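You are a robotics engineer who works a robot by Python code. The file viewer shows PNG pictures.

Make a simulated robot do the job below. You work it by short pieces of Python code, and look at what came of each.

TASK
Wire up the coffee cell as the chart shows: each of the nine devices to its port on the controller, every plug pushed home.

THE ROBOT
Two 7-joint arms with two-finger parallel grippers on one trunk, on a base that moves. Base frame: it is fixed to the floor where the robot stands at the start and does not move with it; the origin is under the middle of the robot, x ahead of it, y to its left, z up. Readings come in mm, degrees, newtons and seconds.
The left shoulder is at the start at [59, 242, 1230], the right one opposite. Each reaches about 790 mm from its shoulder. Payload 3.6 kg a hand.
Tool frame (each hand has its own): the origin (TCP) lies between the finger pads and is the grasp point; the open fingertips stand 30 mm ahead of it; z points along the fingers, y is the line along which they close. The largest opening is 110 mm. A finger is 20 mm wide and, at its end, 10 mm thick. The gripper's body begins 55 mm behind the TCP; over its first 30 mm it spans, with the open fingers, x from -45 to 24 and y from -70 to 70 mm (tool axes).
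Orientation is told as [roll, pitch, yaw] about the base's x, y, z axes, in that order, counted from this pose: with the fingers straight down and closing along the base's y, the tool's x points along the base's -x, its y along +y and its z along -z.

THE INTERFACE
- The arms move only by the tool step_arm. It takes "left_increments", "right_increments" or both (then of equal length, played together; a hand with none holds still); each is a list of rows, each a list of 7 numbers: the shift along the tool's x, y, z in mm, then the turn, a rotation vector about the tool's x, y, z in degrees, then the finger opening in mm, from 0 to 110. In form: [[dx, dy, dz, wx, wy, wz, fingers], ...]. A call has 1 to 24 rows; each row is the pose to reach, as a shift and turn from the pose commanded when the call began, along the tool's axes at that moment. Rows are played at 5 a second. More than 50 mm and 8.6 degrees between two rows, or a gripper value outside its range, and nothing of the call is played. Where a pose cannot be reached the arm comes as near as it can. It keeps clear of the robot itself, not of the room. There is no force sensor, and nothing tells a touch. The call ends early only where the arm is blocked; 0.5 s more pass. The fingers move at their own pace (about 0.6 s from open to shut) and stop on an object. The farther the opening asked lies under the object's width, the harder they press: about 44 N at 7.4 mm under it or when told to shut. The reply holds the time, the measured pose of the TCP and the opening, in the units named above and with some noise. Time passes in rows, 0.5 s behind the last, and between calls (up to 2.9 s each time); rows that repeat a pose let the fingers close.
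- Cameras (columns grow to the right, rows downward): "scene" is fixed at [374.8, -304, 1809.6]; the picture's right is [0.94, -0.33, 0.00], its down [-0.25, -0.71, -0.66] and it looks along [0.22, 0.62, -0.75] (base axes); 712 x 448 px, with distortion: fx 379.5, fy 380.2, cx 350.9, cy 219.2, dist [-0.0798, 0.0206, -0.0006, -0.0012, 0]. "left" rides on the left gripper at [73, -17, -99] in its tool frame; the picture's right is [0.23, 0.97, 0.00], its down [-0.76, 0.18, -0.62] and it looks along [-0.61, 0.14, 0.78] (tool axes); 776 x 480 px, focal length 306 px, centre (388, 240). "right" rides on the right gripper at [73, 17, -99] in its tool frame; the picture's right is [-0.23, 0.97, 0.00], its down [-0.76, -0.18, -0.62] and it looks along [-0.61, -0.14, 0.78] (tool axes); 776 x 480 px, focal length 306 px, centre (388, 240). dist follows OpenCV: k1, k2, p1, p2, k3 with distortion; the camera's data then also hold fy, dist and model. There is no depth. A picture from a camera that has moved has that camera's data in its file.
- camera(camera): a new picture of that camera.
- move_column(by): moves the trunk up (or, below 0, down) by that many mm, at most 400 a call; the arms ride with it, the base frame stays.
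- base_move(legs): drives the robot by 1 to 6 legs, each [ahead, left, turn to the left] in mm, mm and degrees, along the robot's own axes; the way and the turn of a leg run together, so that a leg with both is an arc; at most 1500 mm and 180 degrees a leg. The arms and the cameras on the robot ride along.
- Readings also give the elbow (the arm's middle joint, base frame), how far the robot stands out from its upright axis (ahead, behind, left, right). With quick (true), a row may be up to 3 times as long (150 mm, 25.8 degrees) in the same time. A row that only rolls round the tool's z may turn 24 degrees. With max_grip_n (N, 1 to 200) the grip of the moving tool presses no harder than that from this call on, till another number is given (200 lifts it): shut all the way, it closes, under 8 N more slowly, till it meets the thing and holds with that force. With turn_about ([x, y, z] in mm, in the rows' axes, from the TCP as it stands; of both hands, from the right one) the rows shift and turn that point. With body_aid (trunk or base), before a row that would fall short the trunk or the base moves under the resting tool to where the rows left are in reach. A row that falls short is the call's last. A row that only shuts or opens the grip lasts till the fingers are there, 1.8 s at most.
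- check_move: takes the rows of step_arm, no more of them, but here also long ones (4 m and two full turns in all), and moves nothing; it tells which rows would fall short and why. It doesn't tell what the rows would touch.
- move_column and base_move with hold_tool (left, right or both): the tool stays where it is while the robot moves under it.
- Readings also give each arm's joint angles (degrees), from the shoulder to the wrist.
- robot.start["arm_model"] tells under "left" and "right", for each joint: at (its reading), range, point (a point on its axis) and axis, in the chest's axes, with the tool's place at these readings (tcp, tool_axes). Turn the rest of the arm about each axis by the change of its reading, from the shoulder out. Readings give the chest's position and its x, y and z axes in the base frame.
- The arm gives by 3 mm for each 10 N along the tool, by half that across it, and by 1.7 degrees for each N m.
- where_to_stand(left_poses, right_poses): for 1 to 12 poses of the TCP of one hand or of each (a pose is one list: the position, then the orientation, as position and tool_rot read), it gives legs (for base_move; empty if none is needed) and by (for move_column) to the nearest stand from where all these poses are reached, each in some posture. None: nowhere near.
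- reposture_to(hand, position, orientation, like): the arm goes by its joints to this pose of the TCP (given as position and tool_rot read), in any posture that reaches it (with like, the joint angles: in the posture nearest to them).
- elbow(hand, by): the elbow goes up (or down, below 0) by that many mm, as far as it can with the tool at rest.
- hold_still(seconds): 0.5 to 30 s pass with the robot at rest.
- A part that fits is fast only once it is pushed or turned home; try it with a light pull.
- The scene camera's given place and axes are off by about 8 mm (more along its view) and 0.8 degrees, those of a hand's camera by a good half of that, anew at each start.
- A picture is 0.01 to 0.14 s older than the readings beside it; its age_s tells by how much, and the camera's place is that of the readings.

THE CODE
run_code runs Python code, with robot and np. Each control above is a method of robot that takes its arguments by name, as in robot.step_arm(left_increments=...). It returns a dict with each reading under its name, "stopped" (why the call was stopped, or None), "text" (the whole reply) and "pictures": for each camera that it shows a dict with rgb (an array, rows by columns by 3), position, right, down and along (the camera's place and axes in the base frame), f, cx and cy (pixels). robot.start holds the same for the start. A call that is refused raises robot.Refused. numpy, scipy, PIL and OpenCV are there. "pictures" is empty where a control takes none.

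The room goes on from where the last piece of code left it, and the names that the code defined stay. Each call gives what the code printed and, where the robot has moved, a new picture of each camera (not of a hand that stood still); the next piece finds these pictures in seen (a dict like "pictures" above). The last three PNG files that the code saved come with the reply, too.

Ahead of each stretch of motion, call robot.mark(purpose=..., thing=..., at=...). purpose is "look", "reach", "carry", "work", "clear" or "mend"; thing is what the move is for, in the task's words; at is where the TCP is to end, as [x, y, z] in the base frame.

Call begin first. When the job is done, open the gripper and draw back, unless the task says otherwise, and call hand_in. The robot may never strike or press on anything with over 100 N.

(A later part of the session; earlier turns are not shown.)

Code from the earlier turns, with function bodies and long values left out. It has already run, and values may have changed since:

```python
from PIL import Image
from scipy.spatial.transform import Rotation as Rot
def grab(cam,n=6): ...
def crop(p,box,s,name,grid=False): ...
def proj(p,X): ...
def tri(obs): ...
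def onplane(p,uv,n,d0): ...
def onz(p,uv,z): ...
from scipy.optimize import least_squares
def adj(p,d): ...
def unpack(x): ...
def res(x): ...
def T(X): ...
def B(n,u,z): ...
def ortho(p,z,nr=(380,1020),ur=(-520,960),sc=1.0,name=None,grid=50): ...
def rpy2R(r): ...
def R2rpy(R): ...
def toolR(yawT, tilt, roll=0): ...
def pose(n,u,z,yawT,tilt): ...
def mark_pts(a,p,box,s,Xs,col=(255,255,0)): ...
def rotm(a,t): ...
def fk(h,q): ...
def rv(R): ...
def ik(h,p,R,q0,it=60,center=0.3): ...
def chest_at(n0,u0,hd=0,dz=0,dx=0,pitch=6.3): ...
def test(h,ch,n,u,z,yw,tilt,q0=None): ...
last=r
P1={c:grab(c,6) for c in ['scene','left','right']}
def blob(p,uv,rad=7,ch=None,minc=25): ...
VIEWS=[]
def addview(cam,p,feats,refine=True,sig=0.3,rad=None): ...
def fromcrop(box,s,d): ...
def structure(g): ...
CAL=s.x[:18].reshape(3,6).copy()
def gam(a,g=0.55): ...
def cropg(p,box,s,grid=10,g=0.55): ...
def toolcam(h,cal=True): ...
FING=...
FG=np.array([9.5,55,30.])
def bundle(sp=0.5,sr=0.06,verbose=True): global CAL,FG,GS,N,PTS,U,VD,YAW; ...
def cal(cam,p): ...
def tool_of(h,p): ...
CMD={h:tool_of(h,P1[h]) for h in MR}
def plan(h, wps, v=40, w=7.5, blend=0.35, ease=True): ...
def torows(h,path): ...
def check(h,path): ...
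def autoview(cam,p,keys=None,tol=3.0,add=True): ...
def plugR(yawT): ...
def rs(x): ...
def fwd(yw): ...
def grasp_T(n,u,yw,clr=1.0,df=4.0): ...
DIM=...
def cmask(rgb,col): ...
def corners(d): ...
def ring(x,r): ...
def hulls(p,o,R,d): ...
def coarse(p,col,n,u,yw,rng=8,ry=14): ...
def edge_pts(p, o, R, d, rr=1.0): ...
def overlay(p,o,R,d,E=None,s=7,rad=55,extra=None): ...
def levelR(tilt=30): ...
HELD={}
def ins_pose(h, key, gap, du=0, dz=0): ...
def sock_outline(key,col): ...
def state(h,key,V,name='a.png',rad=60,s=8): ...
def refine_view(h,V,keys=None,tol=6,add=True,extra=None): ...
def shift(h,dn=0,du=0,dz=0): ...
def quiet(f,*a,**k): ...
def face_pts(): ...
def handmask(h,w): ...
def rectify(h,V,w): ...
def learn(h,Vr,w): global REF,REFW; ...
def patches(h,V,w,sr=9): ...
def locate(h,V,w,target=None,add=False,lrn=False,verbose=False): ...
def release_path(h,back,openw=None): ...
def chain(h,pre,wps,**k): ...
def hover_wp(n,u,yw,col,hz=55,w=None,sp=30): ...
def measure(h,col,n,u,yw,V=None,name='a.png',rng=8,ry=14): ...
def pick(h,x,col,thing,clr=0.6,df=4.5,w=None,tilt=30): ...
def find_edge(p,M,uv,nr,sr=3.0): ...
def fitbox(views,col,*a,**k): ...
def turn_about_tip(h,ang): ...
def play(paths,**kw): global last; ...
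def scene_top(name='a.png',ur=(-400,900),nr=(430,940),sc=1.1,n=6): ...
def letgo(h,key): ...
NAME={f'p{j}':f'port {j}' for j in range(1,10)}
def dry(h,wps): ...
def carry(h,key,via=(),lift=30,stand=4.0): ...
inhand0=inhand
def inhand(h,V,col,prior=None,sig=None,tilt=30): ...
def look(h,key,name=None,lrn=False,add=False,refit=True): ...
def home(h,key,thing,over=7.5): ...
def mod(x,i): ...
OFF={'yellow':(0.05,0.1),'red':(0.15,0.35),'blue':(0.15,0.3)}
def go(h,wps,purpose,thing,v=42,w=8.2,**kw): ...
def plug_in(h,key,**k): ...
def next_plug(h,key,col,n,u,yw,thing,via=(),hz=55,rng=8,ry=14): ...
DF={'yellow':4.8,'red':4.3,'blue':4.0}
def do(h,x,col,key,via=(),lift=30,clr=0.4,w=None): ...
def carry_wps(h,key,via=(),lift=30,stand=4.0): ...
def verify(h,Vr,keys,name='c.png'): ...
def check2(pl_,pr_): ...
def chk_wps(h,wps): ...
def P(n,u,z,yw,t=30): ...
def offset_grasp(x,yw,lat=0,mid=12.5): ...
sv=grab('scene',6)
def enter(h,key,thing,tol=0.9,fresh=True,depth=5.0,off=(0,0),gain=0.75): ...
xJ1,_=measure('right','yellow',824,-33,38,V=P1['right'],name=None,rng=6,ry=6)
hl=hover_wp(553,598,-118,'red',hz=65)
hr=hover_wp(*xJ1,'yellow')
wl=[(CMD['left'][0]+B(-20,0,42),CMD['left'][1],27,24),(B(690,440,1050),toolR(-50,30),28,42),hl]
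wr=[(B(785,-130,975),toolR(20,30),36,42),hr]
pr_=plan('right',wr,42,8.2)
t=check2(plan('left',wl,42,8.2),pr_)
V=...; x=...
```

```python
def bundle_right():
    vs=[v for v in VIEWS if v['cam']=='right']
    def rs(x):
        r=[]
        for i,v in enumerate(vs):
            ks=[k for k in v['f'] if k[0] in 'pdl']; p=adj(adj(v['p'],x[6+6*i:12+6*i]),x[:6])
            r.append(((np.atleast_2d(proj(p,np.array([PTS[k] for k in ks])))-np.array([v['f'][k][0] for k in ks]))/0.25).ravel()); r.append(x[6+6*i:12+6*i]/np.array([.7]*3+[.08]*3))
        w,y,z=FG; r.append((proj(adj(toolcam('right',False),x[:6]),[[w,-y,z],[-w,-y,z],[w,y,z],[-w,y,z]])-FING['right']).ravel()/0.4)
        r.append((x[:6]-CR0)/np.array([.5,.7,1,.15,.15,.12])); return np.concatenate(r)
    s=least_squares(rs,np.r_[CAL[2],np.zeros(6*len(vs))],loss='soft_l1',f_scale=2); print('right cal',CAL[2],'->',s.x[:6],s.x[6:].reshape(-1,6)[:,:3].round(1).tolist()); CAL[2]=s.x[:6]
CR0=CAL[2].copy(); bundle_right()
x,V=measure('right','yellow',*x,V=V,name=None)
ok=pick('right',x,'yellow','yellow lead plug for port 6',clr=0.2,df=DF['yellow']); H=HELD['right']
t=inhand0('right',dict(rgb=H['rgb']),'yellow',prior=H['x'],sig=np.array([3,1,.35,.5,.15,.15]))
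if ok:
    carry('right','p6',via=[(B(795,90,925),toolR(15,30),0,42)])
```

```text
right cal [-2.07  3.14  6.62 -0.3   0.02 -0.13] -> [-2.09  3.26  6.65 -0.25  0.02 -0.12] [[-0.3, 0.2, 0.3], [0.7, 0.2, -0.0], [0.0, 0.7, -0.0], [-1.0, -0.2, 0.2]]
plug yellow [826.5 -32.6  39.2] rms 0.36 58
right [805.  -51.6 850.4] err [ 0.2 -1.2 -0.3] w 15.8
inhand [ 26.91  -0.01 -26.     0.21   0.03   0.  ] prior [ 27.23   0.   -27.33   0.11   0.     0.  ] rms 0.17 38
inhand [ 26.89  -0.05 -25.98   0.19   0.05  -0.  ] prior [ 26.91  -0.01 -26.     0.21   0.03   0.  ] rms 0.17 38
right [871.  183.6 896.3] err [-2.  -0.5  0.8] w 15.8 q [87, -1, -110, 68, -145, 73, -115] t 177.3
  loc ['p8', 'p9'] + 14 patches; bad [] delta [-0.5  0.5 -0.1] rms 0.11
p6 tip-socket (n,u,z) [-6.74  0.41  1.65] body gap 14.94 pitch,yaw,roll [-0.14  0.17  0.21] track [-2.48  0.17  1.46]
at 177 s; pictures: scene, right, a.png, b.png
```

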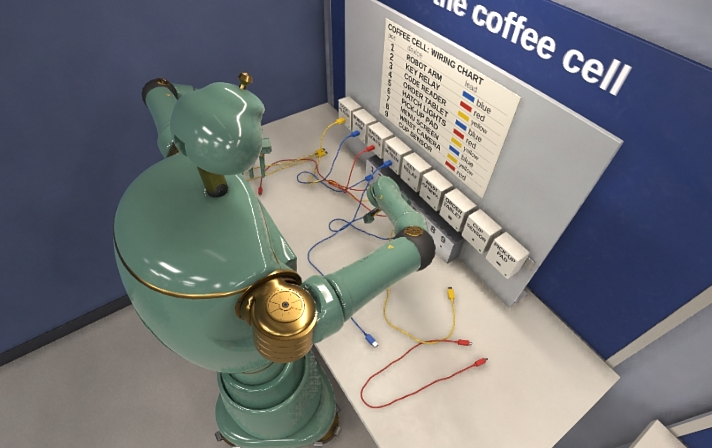

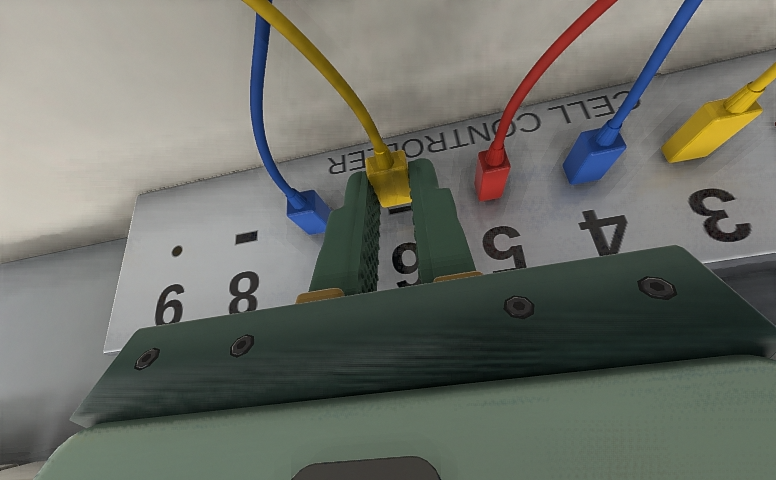

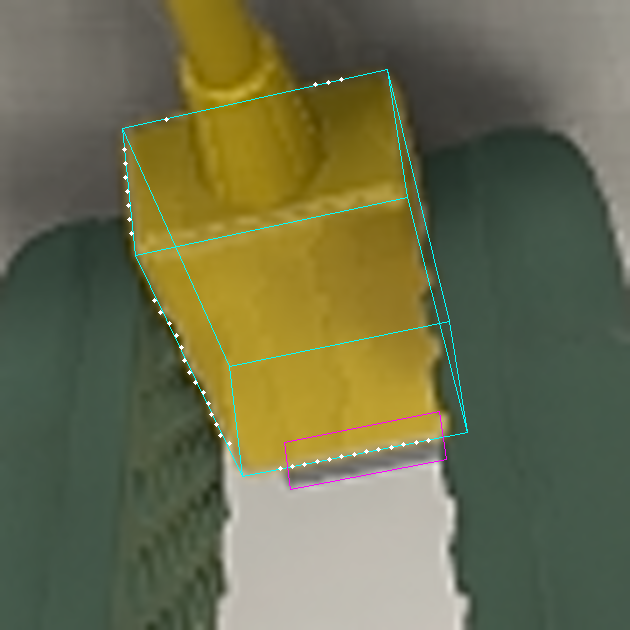

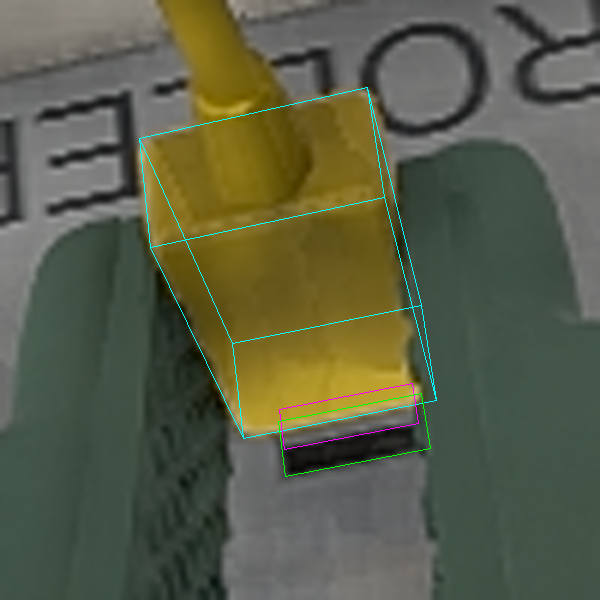

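```python
OFF['yellow']=(0.0,0.2)
print(plug_in('right','p6',fresh=False))
sv=grab('scene',6); ortho(cal('scene',sv),824,(430,940),(-350,900),1.1,'a.png');
verify('right',HELD['right']['V'],['p7','p5','p4'],None)
```

```text
right [874.7 183.2 894.9] err [-3.  -0.7  0.5] w 15.8
  loc ['p8', 'p9'] + 14 patches; bad [] delta [0.2 0.5 0.1] rms 0.12
p6 tip-socket (n,u,z) [-1.78  0.11  0.6 ] body gap 9.98 pitch,yaw,roll [-0.25  0.12  0.18] track [-2.3   0.21  1.45]
right [879.6 183.1 895.5] err [-4.9 -0.7  1.4] w 15.8
  loc ['p8', 'p9'] + 14 patches; bad [] delta [-0.5  0.4 -0.2] rms 0.10
p6 tip-socket (n,u,z) [2.72 0.43 0.75] body gap 5.48 pitch,yaw,roll [-0.2   0.02  0.09] track [-4.5   0.72  2.05]
right [885.2 184.6 895.9] err [-7.8  0.8  1.8] w 15.8
  loc ['p8', 'p9'] + 14 patches; bad [] delta [-0.1  0.3  0.1] rms 0.12
p6 tip-socket (n,u,z) [7.32 0.45 0.6 ] body gap 0.88 pitch,yaw,roll [ 0.42 -0.11 -0.24] track [-8.2   0.97  2.19]
right [884.6 184.3 895.4] err [1.5 0.5 1.3] w 15.8
HOME gap 0.88 -> 0.91 lag 8.2 pull 1.1
True
seat p7 blue gap -0.11 [ 0.03 -0.01] rms 0.15 56
seat p5 red gap 0.88 [0.07 0.31] rms 0.23 57
seat p4 blue gap -0.08 [-0.01 -0.02] rms 0.24 76
at 181 s; pictures: scene, right, b.png, a.png
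```

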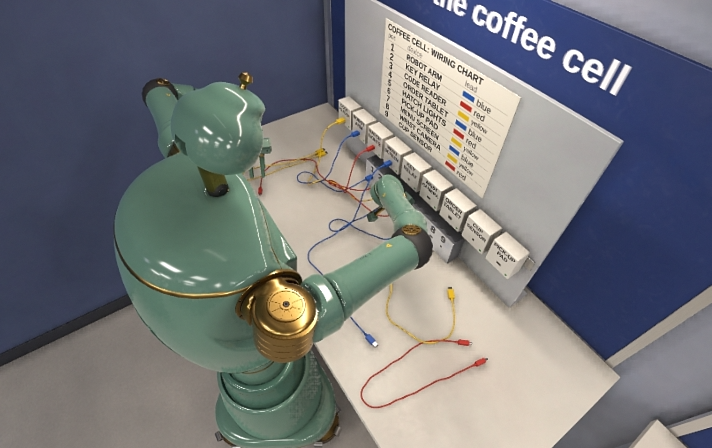

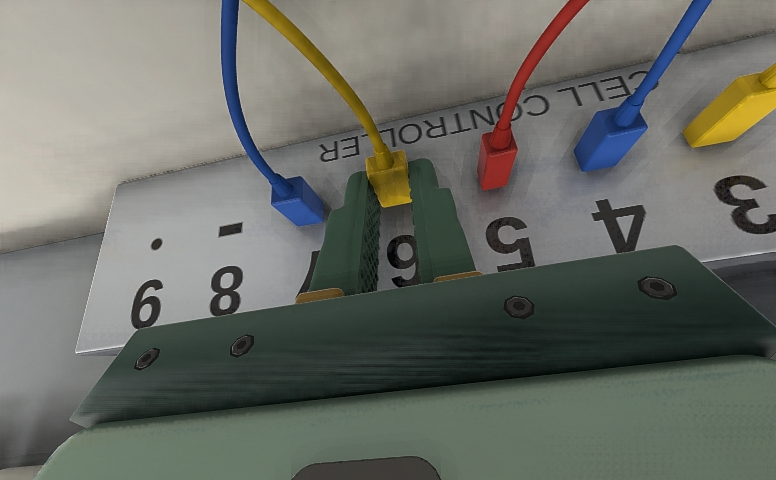

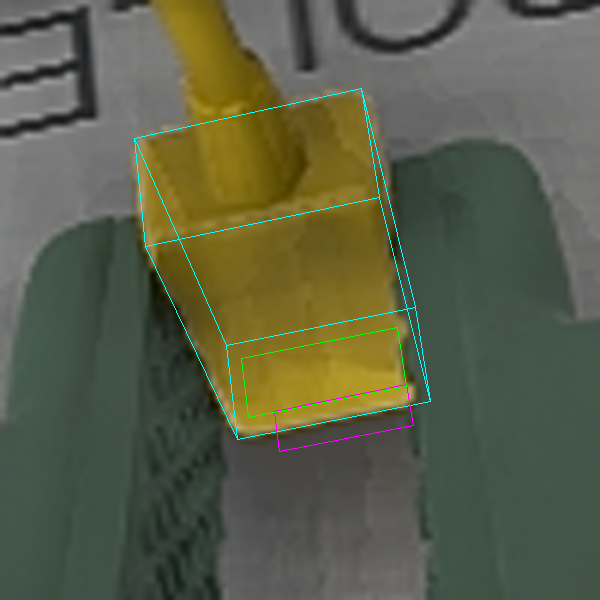

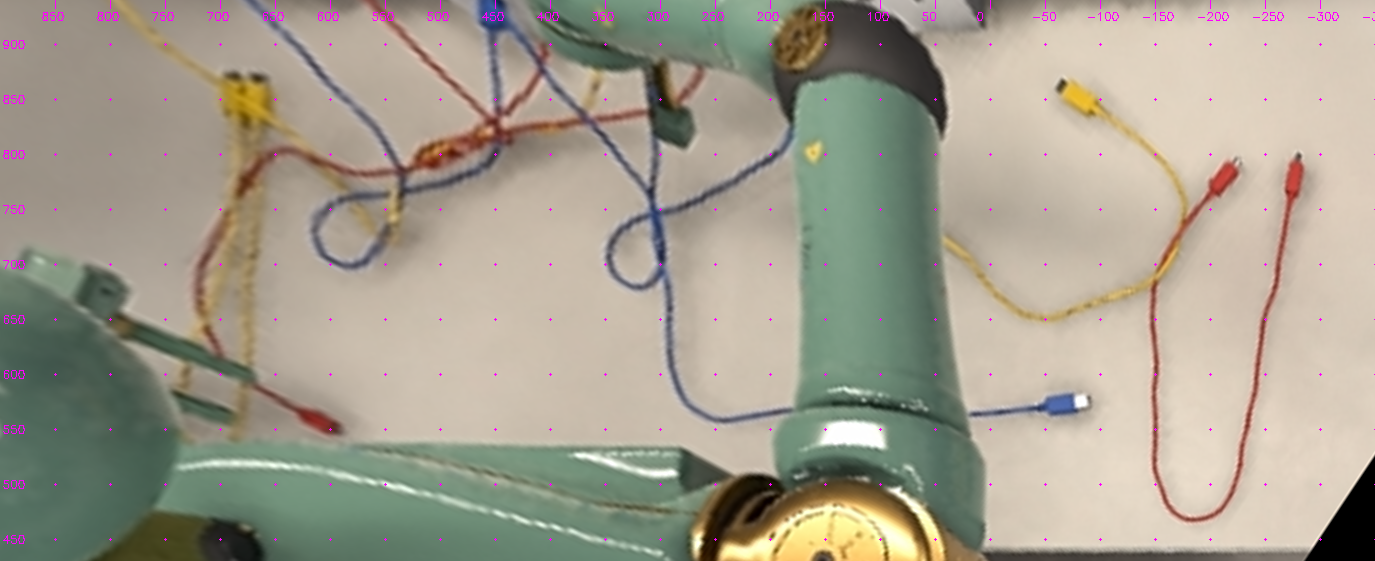

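```python
c=T(CMD['right'][0])
for yw in (58,52,46):
    g=grasp_T(860,-70,yw)
    print(yw,chk_wps('right',[P(*(c+[-20,0,42]),0),P(825,40,950,25),P(*(g+[0,0,55]),yw),P(*g,yw),P(*(g+[0,0,30]),yw),P(800,-130,980,25),P(830,-138,1031,0),P(890,-138,1031,0)]))
```

```text
58 right hand would fall short: row 3, 4, 5, 6 (row 3: joint 3, 7 at its end (1 is at the shoulder); short by 48.0 mm and 11.0 degrees; another posture of the arm reaches the last pose; with body_aid the robot looks for a place from which the rows are in reach)
52 right hand would fall short: row 3, 4, 5, 6 (row 3: joint 3, 7 at its end (1 is at the shoulder); short by 32.0 mm and 7.0 degrees; another posture of the arm reaches the last pose; with body_aid the robot looks for a place from which the rows are in reach)
46 right hand would fall short: row 3, 4, 5 (row 3: joint 3, 7 at its end (1 is at the shoulder); short by 17.0 mm and 3.0 degrees; another posture of the arm reaches the last pose; with body_aid the robot looks for a place from which the rows are in reach)
at 181 s; pictures: scene
```

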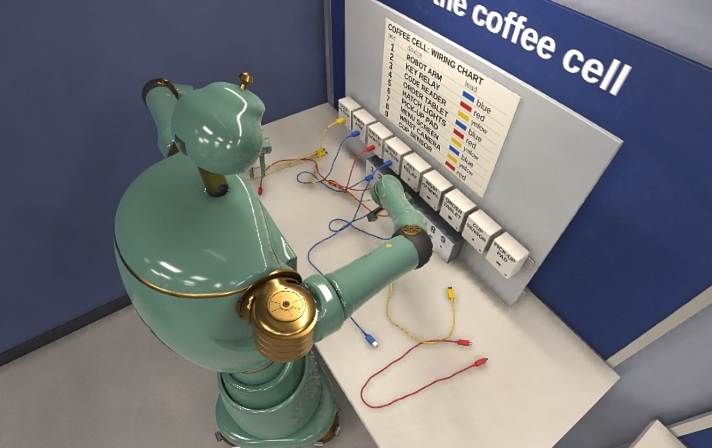

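```python
ch=(np.array(last['chest position']),np.array(last['chest axes']).T); q0=np.array(last['right_joint angles'])
def solve(h,n,u,z,yw,t,q,center=0.0):
    c,Rch=ch; return ik(h,Rch.T@(B(n,u,z)-c),Rch.T@toolR(yw,t),q,center=center)
def sweep(h,qa,qb):
    out=[]
    for f in np.linspace(0,1,11):
        x_,R_,P_,A_=fk(h,qa+(qb-qa)*f); pts=np.array([T(ch[0]+ch[1]@(x_+R_@np.array(v))) for v in [(0,0,0),(0,25,32),(0,-25,32),(23,55,-55),(-23,55,-55),(23,-55,-55),(-23,-55,-55),(95,17,-99)]])
        out.append(np.r_[pts[0],pts[:,0].max(),pts[:,2].min(),T(ch[0]+ch[1]@P_[3])])
    return np.array(out).round()
qs,e,m,_=solve('right',770,40,1000,15,30,q0); print(qs.round(),e,m)
for qq in ([67,50,-88,92,77,-47,22],[85,50,-110,100,70,-40,20]):
    qe,e,m,_=solve('right',790,-120,990,55,30,qq); print(qe.round(),e,m); print(sweep('right',qs,qe))
for v in [(*grasp_T(860,-70,58),58),(888,-138,1031,0),(*grasp_T(790,-275,-8),-8),(*grasp_T(788,-222,-42),-42),(888,46,897,0),(888,-46,1031,0),(*grasp_T(574,-78,-87),-87)]:
    q,e,m,_=solve('right',*v,30,qe,0.3); print(np.round(v),q.round(),round(e,1),round(m))
```

```text
[ 105.   35. -113.  121. -146.   75. -118.] 9.532931148469529e-14 17.990553429405708
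[ 81.  66. -86. 108. 106. -63.   1.] 0.0 35.864005540589034
[[ 770.   40. 1000.  792.  972.  625. -253. 1260.]
 [ 726.   65.  990.  740.  952.  618. -266. 1250.]
 [ 699.   97. 1011.  744.  972.  609. -280. 1239.]
 [ 702.  121. 1053.  762. 1024.  599. -293. 1230.]
 [ 735.  124. 1098.  786. 1084.  588. -305. 1222.]
 [ 788.  101. 1126.  826. 1095.  575. -317. 1214.]
 [ 841.   53. 1127.  870. 1080.  563. -329. 1208.]
 [ 873.   -6. 1100.  900. 1061.  549. -339. 1202.]
 [ 874.  -62. 1056.  912. 1019.  534. -349. 1198.]
 [ 843. -102. 1014.  881.  979.  520. -359. 1195.]
 [ 790. -120.  990.  831.  962.  504. -367. 1194.]]
[ 102.   65. -111.  108.  109.  -52.   -3.] 1.9065862296939058e-13 35.86195008099004
[[ 770.   40. 1000.  792.  972.  625. -253. 1260.]
 [ 726.   53.  986.  741.  949.  617. -266. 1258.]
 [ 698.   77. 1001.  744.  962.  608. -280. 1255.]
 [ 696.   99. 1035.  758. 1004.  598. -292. 1252.]
 [ 724.  107. 1073.  778. 1057.  588. -304. 1250.]
 [ 773.   91. 1100.  816. 1078.  577. -316. 1247.]
 [ 824.   51. 1105.  853. 1067.  565. -327. 1244.]
 [ 858.   -4. 1086.  882. 1051.  553. -338. 1242.]
 [ 864.  -59. 1051.  900. 1013.  540. -347. 1240.]
 [ 838. -101. 1013.  876.  977.  527. -356. 1237.]
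 [ 790. -120.  990.  831.  962.  513. -365. 1235.]]
[846. -93. 852.  58.] [ 56.  46. -67.  81.  97. -61. -17.] 0.0 63
[ 888 -138 1031    0] [ 82.  51. -77.  98.  85. -85.  72.] 0.0 46
[ 763. -271.  852.   -8.] [ 49.  72. -74. 105.  54. -53.  73.] 0.0 39
[ 768. -204.  852.  -42.] [ 44.  54. -64. 107.  57. -98. 125.] 0.0 37
[888  46 897   0] [ 66.  22. -76.  83.  61. -87.  88.] 0.0 45
[ 888  -46 1031    0] [ 85.  40. -81.  98.  83. -92.  86.] 0.0 46
[573. -51. 852. -87.] [ 102.    6. -147.  125.   98.  -80.  172.] 58.2 0
at 181 s; pictures: none, as the robot has not moved
```

```python
for Sx in [(730,-70,970,28,30),(750,-90,960,28,35),(730,-80,975,25,40),(770,-80,950,30,38)]:
    qs,e,m,_=solve('right',*Sx,q0)
    for Ex in [(760,-130,960,50,35),(790,-120,945,55,30)]:
        qe,e2,m2,_=solve('right',*Ex,[85,55,-100,105,80,-45,10]); sw=sweep('right',qs,qe)
        print(Sx,qs.round(),round(m),Ex,qe.round(),round(e+e2,1),'max n',sw[:,3].max(),'min z',sw[:,4].min(),'len',np.linalg.norm(np.diff(sw[:,:3],axis=0),axis=1).sum().round())
print(robot.reposture_to.__doc__)
```

```text
(730, -70, 970, 28, 30) [ 107.   61. -124.  130. -144.   56. -138.] 14 (760, -130, 960, 50, 35) [  86.   73. -101.  115.   96.  -45.    2.] 0.0 max n 852.0 min z 929.0 len 429.0
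(730, -70, 970, 28, 30) [ 107.   61. -124.  130. -144.   56. -138.] 14 (790, -120, 945, 55, 30) [  88.   64. -102.  105.  103.  -50.   -4.] 0.0 max n 887.0 min z 917.0 len 450.0
(750, -90, 960, 28, 35) [ 105.   64. -125.  127. -148.   48. -137.] 16 (760, -130, 960, 50, 35) [  86.   73. -101.  115.   96.  -45.    2.] 0.0 max n 854.0 min z 921.0 len 385.0
(750, -90, 960, 28, 35) [ 105.   64. -125.  127. -148.   48. -137.] 16 (790, -120, 945, 55, 30) [  88.   64. -102.  105.  103.  -50.   -4.] 0.0 max n 889.0 min z 917.0 len 406.0
(730, -80, 975, 25, 40) [ 106.   66. -127.  134. -162.   52. -125.] 2 (760, -130, 960, 50, 35) [  86.   73. -101.  115.   96.  -45.    2.] 0.0 max n 849.0 min z 926.0 len 409.0
(730, -80, 975, 25, 40) [ 106.   66. -127.  134. -162.   52. -125.] 2 (790, -120, 945, 55, 30) [  88.   64. -102.  105.  103.  -50.   -4.] 0.0 max n 884.0 min z 917.0 len 429.0
(770, -80, 950, 30, 38) [ 102.   61. -124.  122. -150.   42. -134.] 14 (760, -130, 960, 50, 35) [  86.   73. -101.  115.   96.  -45.    2.] 0.0 max n 858.0 min z 913.0 len 365.0
(770, -80, 950, 30, 38) [ 102.   61. -124.  122. -150.   42. -134.] 14 (790, -120, 945, 55, 30) [  88.   64. -102.  105.  103.  -50.   -4.] 0.0 max n 892.0 min z 913.0 len 385.0
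None
at 181 s; pictures: none, as the robot has not moved
```

```python
wp=[(CMD['right'][0]+B(-20,0,42),CMD['right'][1],29,24),(B(800,80,965),toolR(10,32),32,42),(B(750,-90,965),toolR(28,35),34,42)]
dry('right',wp); wp[0]=letgo('right','p6')[:3]+(24,); go('right',wp,'reach','yellow lead plug for the pick-up pad')
qs=np.array(last['right_joint angles']); ch=(np.array(last['chest position']),np.array(last['chest axes']).T)
qe,e2,m2,_=solve('right',760,-130,965,50,35,[86,73,-101,115,96,-45,2]); sw=sweep('right',qs,qe); print(qe.round(),sw[:,3].max(),sw[:,4].min())
if sw[:,3].max()<875 and sw[:,4].min()>890:
    pe,Re=B(760,-130,965),toolR(50,35)
    robot.mark(purpose='reach',thing='yellow lead plug for the pick-up pad',at=pe.round().tolist())
    last=robot.reposture_to(hand='right',position=pe.tolist(),orientation=R2rpy(Re).tolist(),like=qe.tolist()); print(last['stopped'],T(last['right_position']),last['right_tool_rot'],R2rpy(Re),last['right_joint angles'],last['time_s'])
    CMD['right']=(pe,Re)
```

```text
right [751.  -89.4 966.1] err [1.  0.6 1.1] w 33.7 q [105, 64, -124, 127, -146, 48, -138] t 184.6
[  87.   73. -100.  115.   96.  -45.    2.] 856.0 928.0
None [ 760.85 -129.5   965.9 ] [0.0, -34.9, 63.4] [  0.   -35.    63.34] [86.6, 72.9, -99.6, 115.2, 96.7, -46.1, 2.5] 189.6
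at 190 s; pictures: scene, right
```

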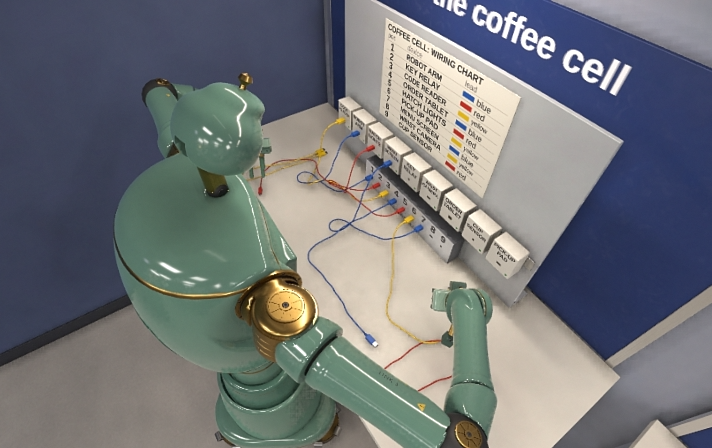

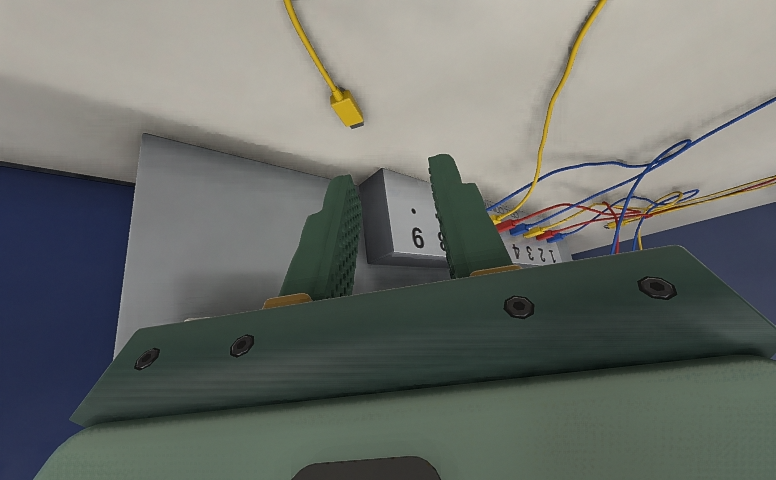

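```python
x,V=measure('right','yellow',860,-70,58,name=None)
wp=[hover_wp(*x,'yellow',hz=48,sp=35)]; dry('right',wp+[hover_wp(*x,'yellow',hz=0)]); go('right',wp,'reach','yellow lead plug for the pick-up pad')
x,V=measure('right','yellow',*x)
```

```text
plug yellow [856.  -69.5  55.1] rms 0.32 35
right [839.8 -91.6 899.2] err [-0.5  0.2 -0.3] w 33.7
plug yellow [855.4 -68.2  56.7] rms 0.12 60
at 191 s; pictures: scene, right, a.png
```

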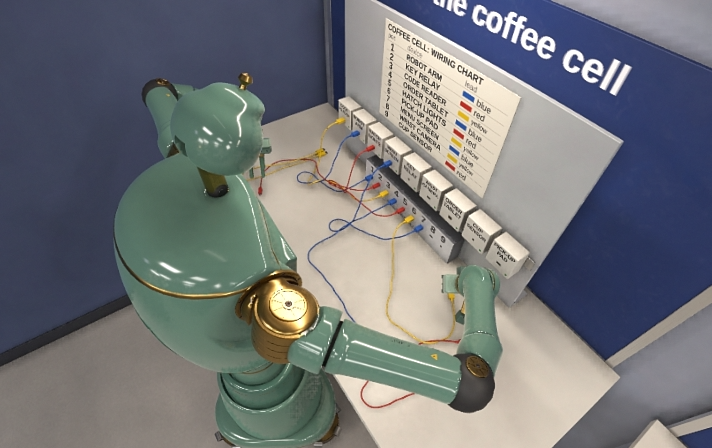

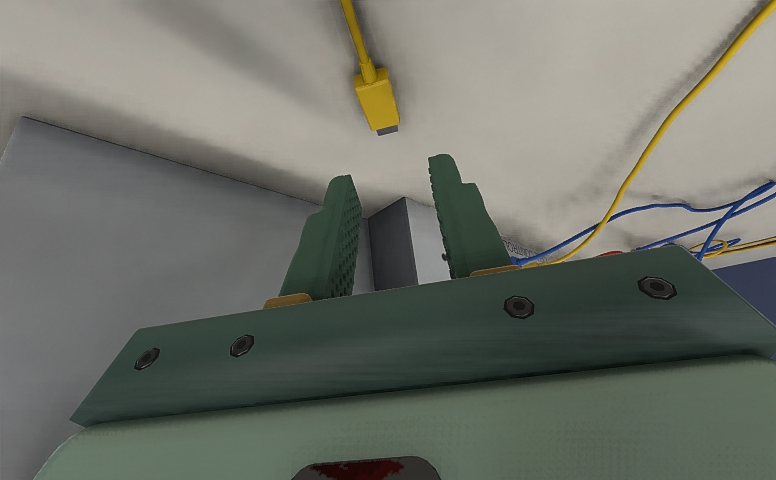

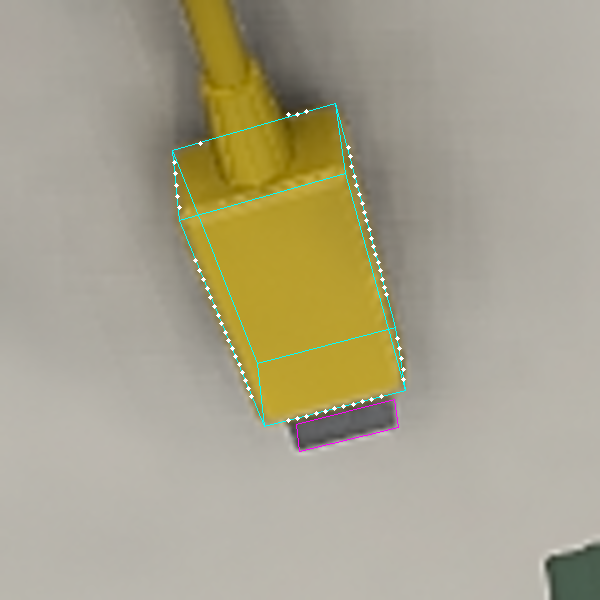

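```python
OFFH={'left':np.zeros(2),'right':np.array([0.2,0.2])}
def plug_in(h,key,**k):
    th=HELD[h]['col']+' lead plug into '+NAME[key]; k.setdefault('off',np.array(OFF[HELD[h]['col']])+OFFH[h])
    return enter(h,key,th,**k) and home(h,key,th)
print(do('right',x,'yellow','d9',via=[(B(812,-120,965),toolR(27,30),0,42)],clr=0.7))
sv=grab('scene',6); ortho(cal('scene',sv),824,(430,940),(-350,900),1.1,'a.png');
```

```text
right [839.2 -89.4 851.6] err [-0.8  2.3  0.4] w 15.5
inhand [ 26.93   0.   -25.93   0.02   0.02  -0.01] prior [ 27.23   0.   -25.93   0.02   0.     0.  ] rms 0.23 38
right [ 873.9 -137.3 1029.5] err [ 1.   0.5 -1. ] w 15.5 q [97, 54, -98, 101, 86, -76, 76] t 196.3
  loc ['d8', 'l7', 'l8'] + 0 patches; bad [] delta [ 0.4  0.7 -0.2] rms 0.10
d9 tip-socket (n,u,z) [-3.9   1.09 -0.47] body gap 12.1 pitch,yaw,roll [0.32 0.07 0.05] track [ 0.1   1.02 -0.5 ]
right [ 878.5 -138.8 1031.6] err [-3.3 -0.3  0.4] w 15.5
  loc ['d8', 'l7', 'l8'] + 5 patches; bad [] delta [0.  0.5 0.2] rms 0.08
d9 tip-socket (n,u,z) [ 1.43 -0.11  0.88] body gap 6.77 pitch,yaw,roll [ 0.31 -0.11  0.05] track [-3.45  0.59  0.3 ]
right [ 884.7 -138.2 1030.9] err [-8.   0.2 -0.3] w 15.5
  loc ['d8', 'l7', 'l8'] + 5 patches; bad [] delta [ 0.1 -0.1 -0.4] rms 0.09
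d9 tip-socket (n,u,z) [ 6.76 -0.11  0.76] body gap 1.44 pitch,yaw,roll [ 1.16 -0.    0.05] track [-8.59  0.52  0.65]
right [ 884.5 -138.  1030.7] err [ 2.1  0.5 -0.5] w 15.5
HOME gap 1.44 -> 1.32 lag 8.6 pull 1.2
True
at 201 s; pictures: scene, right, b.png, a.png
```

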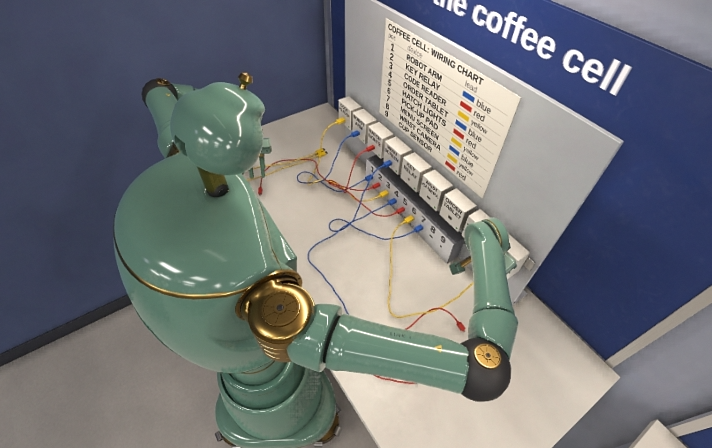

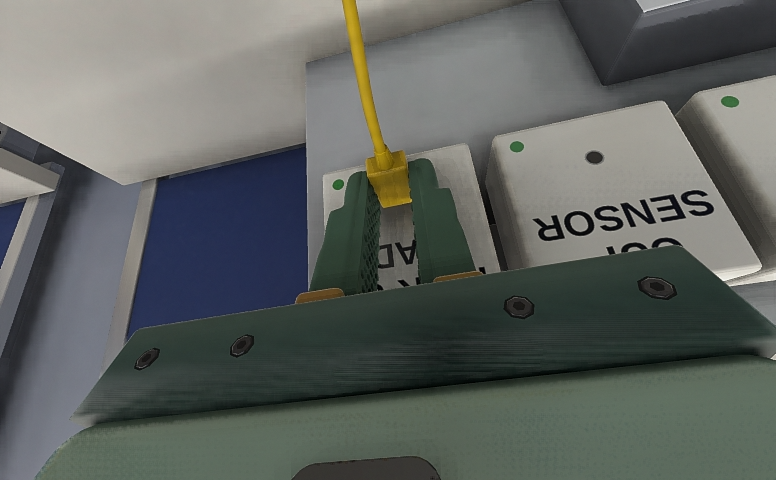

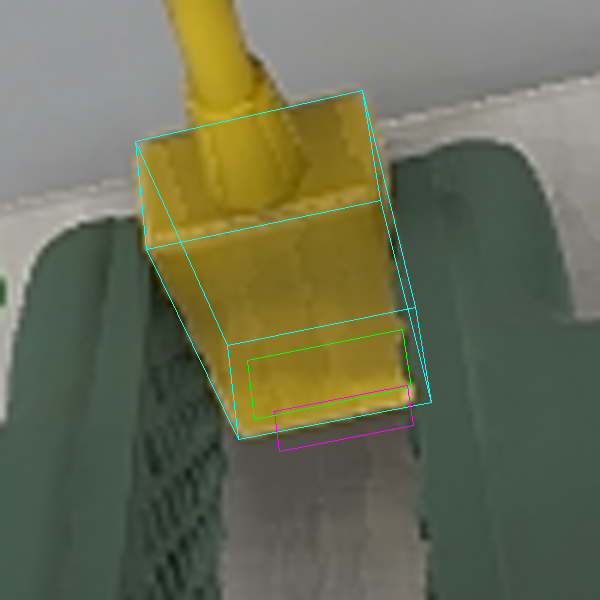

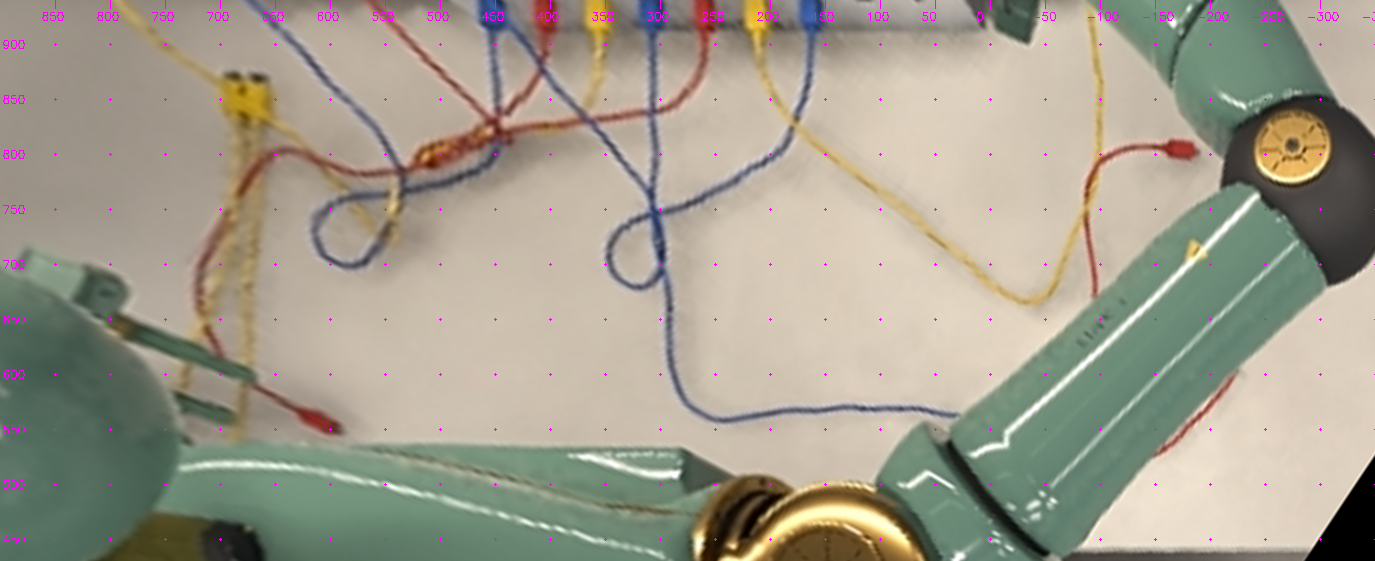

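```python
x,V=next_plug('right','d9','red',790,-276,-6,'red lead plug for port 9',via=[(B(790,-235,1020),toolR(-3,30),29,42)],hz=65,rng=12,ry=20)
sv=grab('scene',6); crop(sv,(360,230,540,420),6,'b.png',10);
```

```text
right [ 763.1 -272.6  917.7] err [0.2 0.6 1.2] w 29.8 q [85, 78, -106, 112, 64, -54, 72] t 204.0
plug red [ 789.2 -278.9  -10.1] rms 0.49 52
at 204 s; pictures: scene, right, a.png, b.png
```

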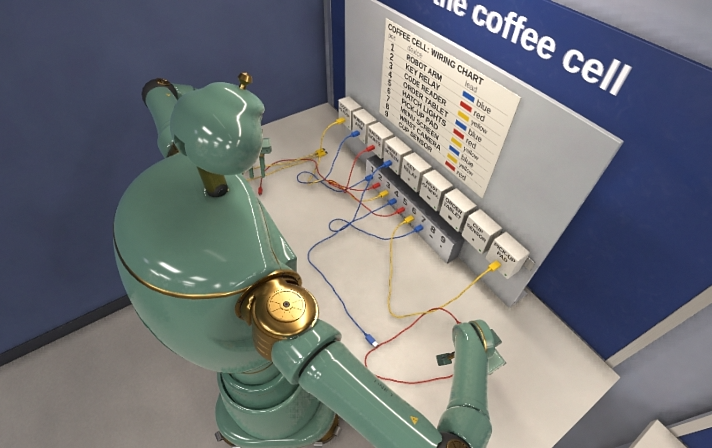

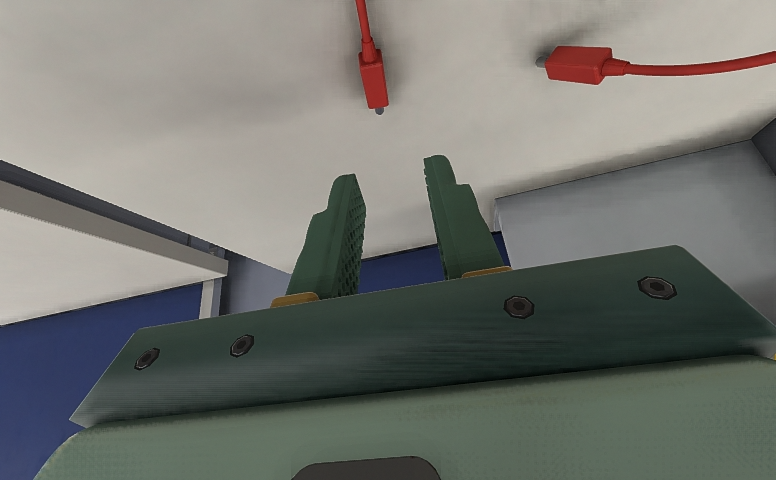

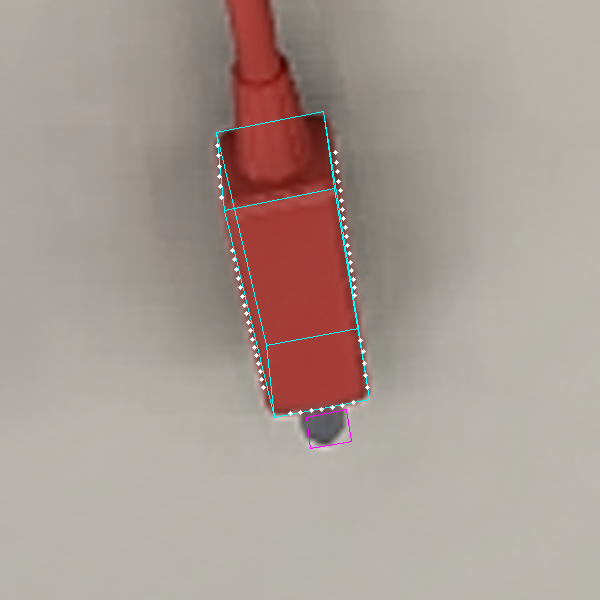

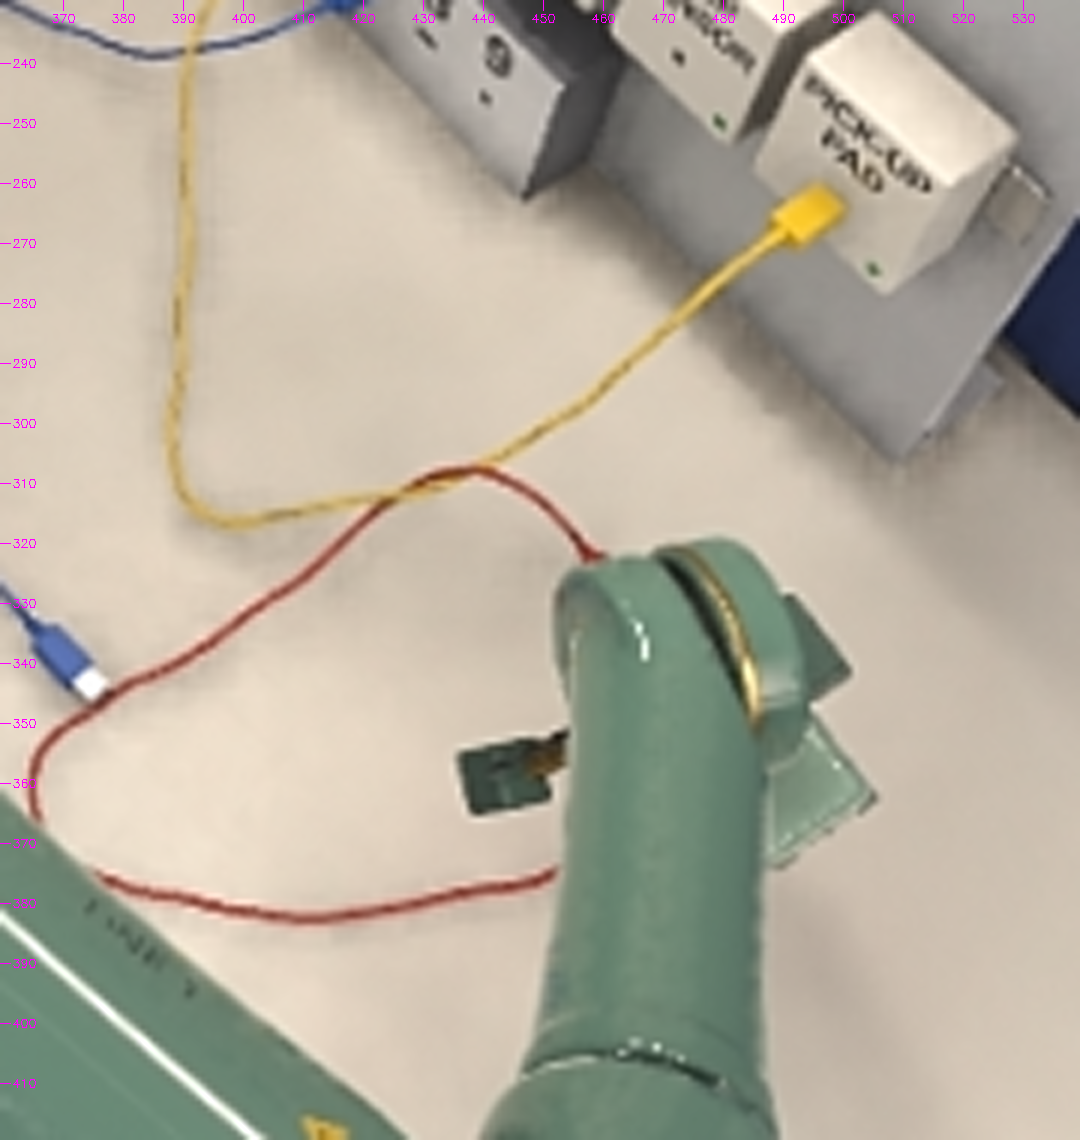

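```python
VL=grab('left',6); crop(VL,(440,230,740,440),4,'a.png',10)
p=cal('right',V); d=DIM['red']
def mod6(x,i): return B(*x[:3]),plugR(x[3])@Rot.from_euler('yx',x[4:6],degrees=True).as_matrix(),d
o0=T(onz(p,(548,63),829)); print(o0)
best=None
for pit in (10,20):
  for ro in (0,25,-25):
    xx,E,rms=fitbox([p],'red',mod6,np.r_[o0[0],o0[1],828.5,-95,pit,ro],np.array([8,8,2,20,20,40.]),its=6); print(xx.round(1),round(rms,2),len(E[0]))
    if best is None or rms/len(E[0])<best[0]: best=(rms/len(E[0]),xx,E)
Image.fromarray(overlay(p,*mod6(best[1],0),best[2][0],s=6,rad=58)).save('b.png')
```

```text
[ 798.67 -186.67  829.  ]
[ 793.8 -187.1  834.2 -108.8    9.5   -3.9] 0.48 62
[ 793.8 -187.1  834.2 -108.8    9.5   -4. ] 0.48 63
[ 793.8 -187.1  834.2 -108.8    9.5   -4.1] 0.48 62
[ 793.8 -187.1  834.1 -108.8    9.6   -3.9] 0.48 62
[ 793.8 -187.1  834.2 -108.8    9.6   -3.8] 0.48 62
[ 793.9 -187.1  834.1 -108.7    9.6   -4.1] 0.48 62
at 204 s; pictures: a.png, b.png
```

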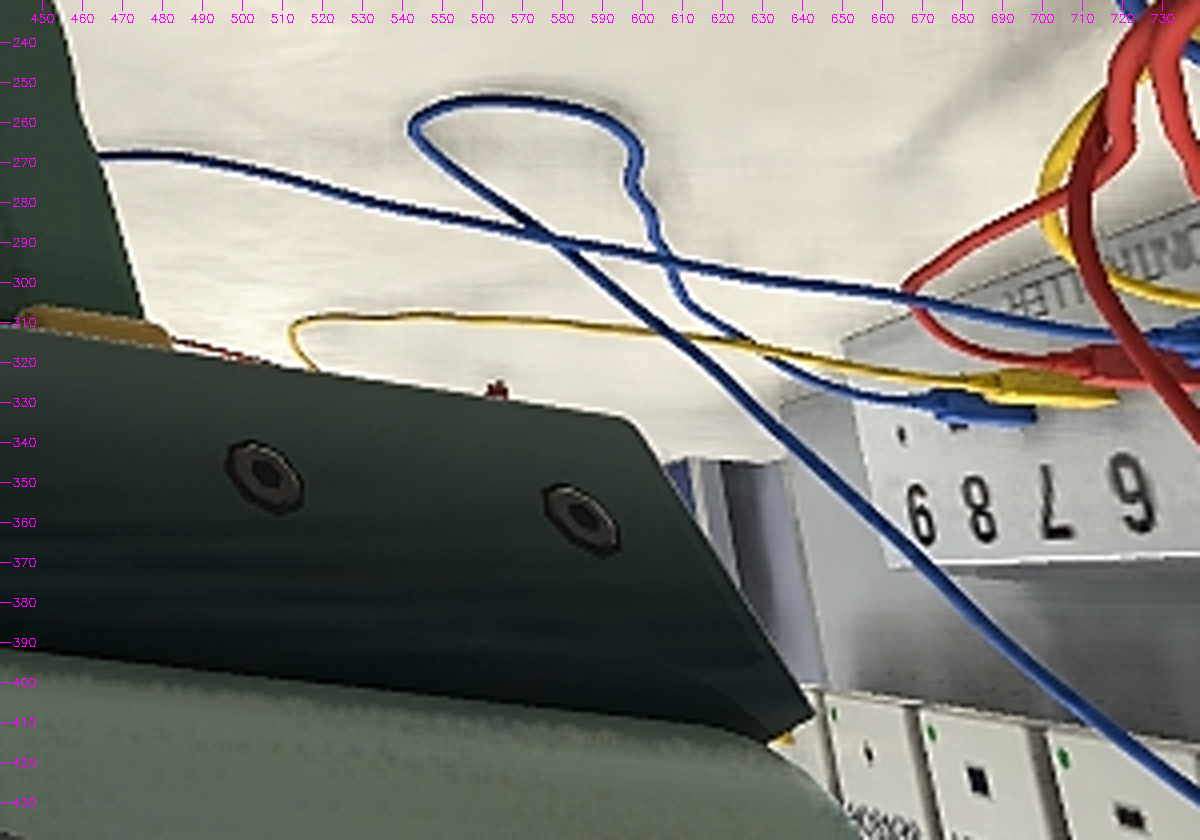

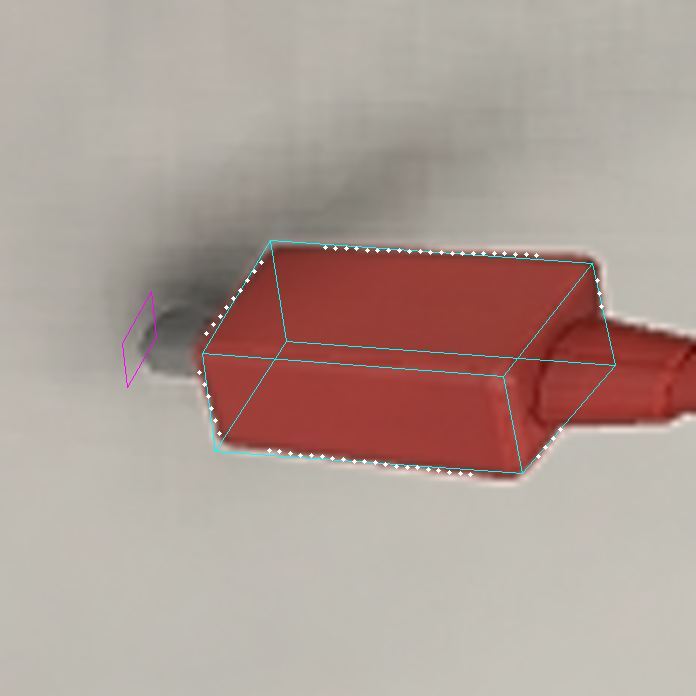

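```python
print(do('right',x,'red','p9',via=[(B(700,-170,935),toolR(10,30),0,42),(B(705,-30,940),toolR(15,30),0,42),(B(780,40,930),toolR(3,30),0,42)],lift=35))
sv=grab('scene',6); ortho(cal('scene',sv),824,(430,940),(-350,900),1.1,'a.png');
verify('right',HELD['right']['V'],['p6','p7'],None)
```

```text
right [ 763.3 -272.6  851.8] err [1.2 1.4 0.9] w 10.6
inhand [ 26.33  -0.01 -24.76  -0.26   0.06  -0.01] prior [ 27.23   0.   -25.87  -0.29   0.     0.  ] rms 0.37 30
right [872.2  48.  894. ] err [-0.9  1.7 -0.9] w 10.6 q [80, 23, -99, 86, 67, -76, 98] t 210.0
  loc ['p8'] + 5 patches; bad [] delta [0.2 0.5 0.8] rms 0.20
p9 tip-socket (n,u,z) [-4.86  1.6   0.61] body gap 13.66 pitch,yaw,roll [-0.19  0.17 -0.16] track [-0.84  1.44 -0.03]
right [876.9  46.  894.2] err [ 0.9  0.6 -0.8] w 10.6
  loc ['p8'] + 6 patches; bad [] delta [-0.2  1.5  0. ] rms 0.17
p9 tip-socket (n,u,z) [-1.74  0.08  0.82] body gap 10.54 pitch,yaw,roll [-0.11  0.1  -0.15] track [-0.56  0.93  0.11]
right [878.1  45.4 894.3] err [-4.7 -0.1 -0.7] w 10.6
  loc ['p8'] + 5 patches; bad [] delta [-1.3  0.7 -0.3] rms 0.16
p9 tip-socket (n,u,z) [1.5  0.06 0.91] body gap 7.3 pitch,yaw,roll [-0.24  0.   -0.21] track [-4.1   0.84  0.25]
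right [884.3  46.  894.9] err [-9.2  0.4 -0.1] w 10.6
  loc ['p8'] + 5 patches; bad [] delta [-0.9  1.3 -0. ] rms 0.19
p9 tip-socket (n,u,z) [7.06 0.14 0.82] body gap 1.74 pitch,yaw,roll [ 0.56  0.01 -0.18] track [-8.9   0.88  0.64]
NOT HOME?
False
seat p6 yellow gap 0.80 [0.05 0.27] rms 0.25 85
seat p7 blue gap 0.18 [0.05 0.09] rms 0.21 76
at 213 s; pictures: scene, right, b.png, a.png
```

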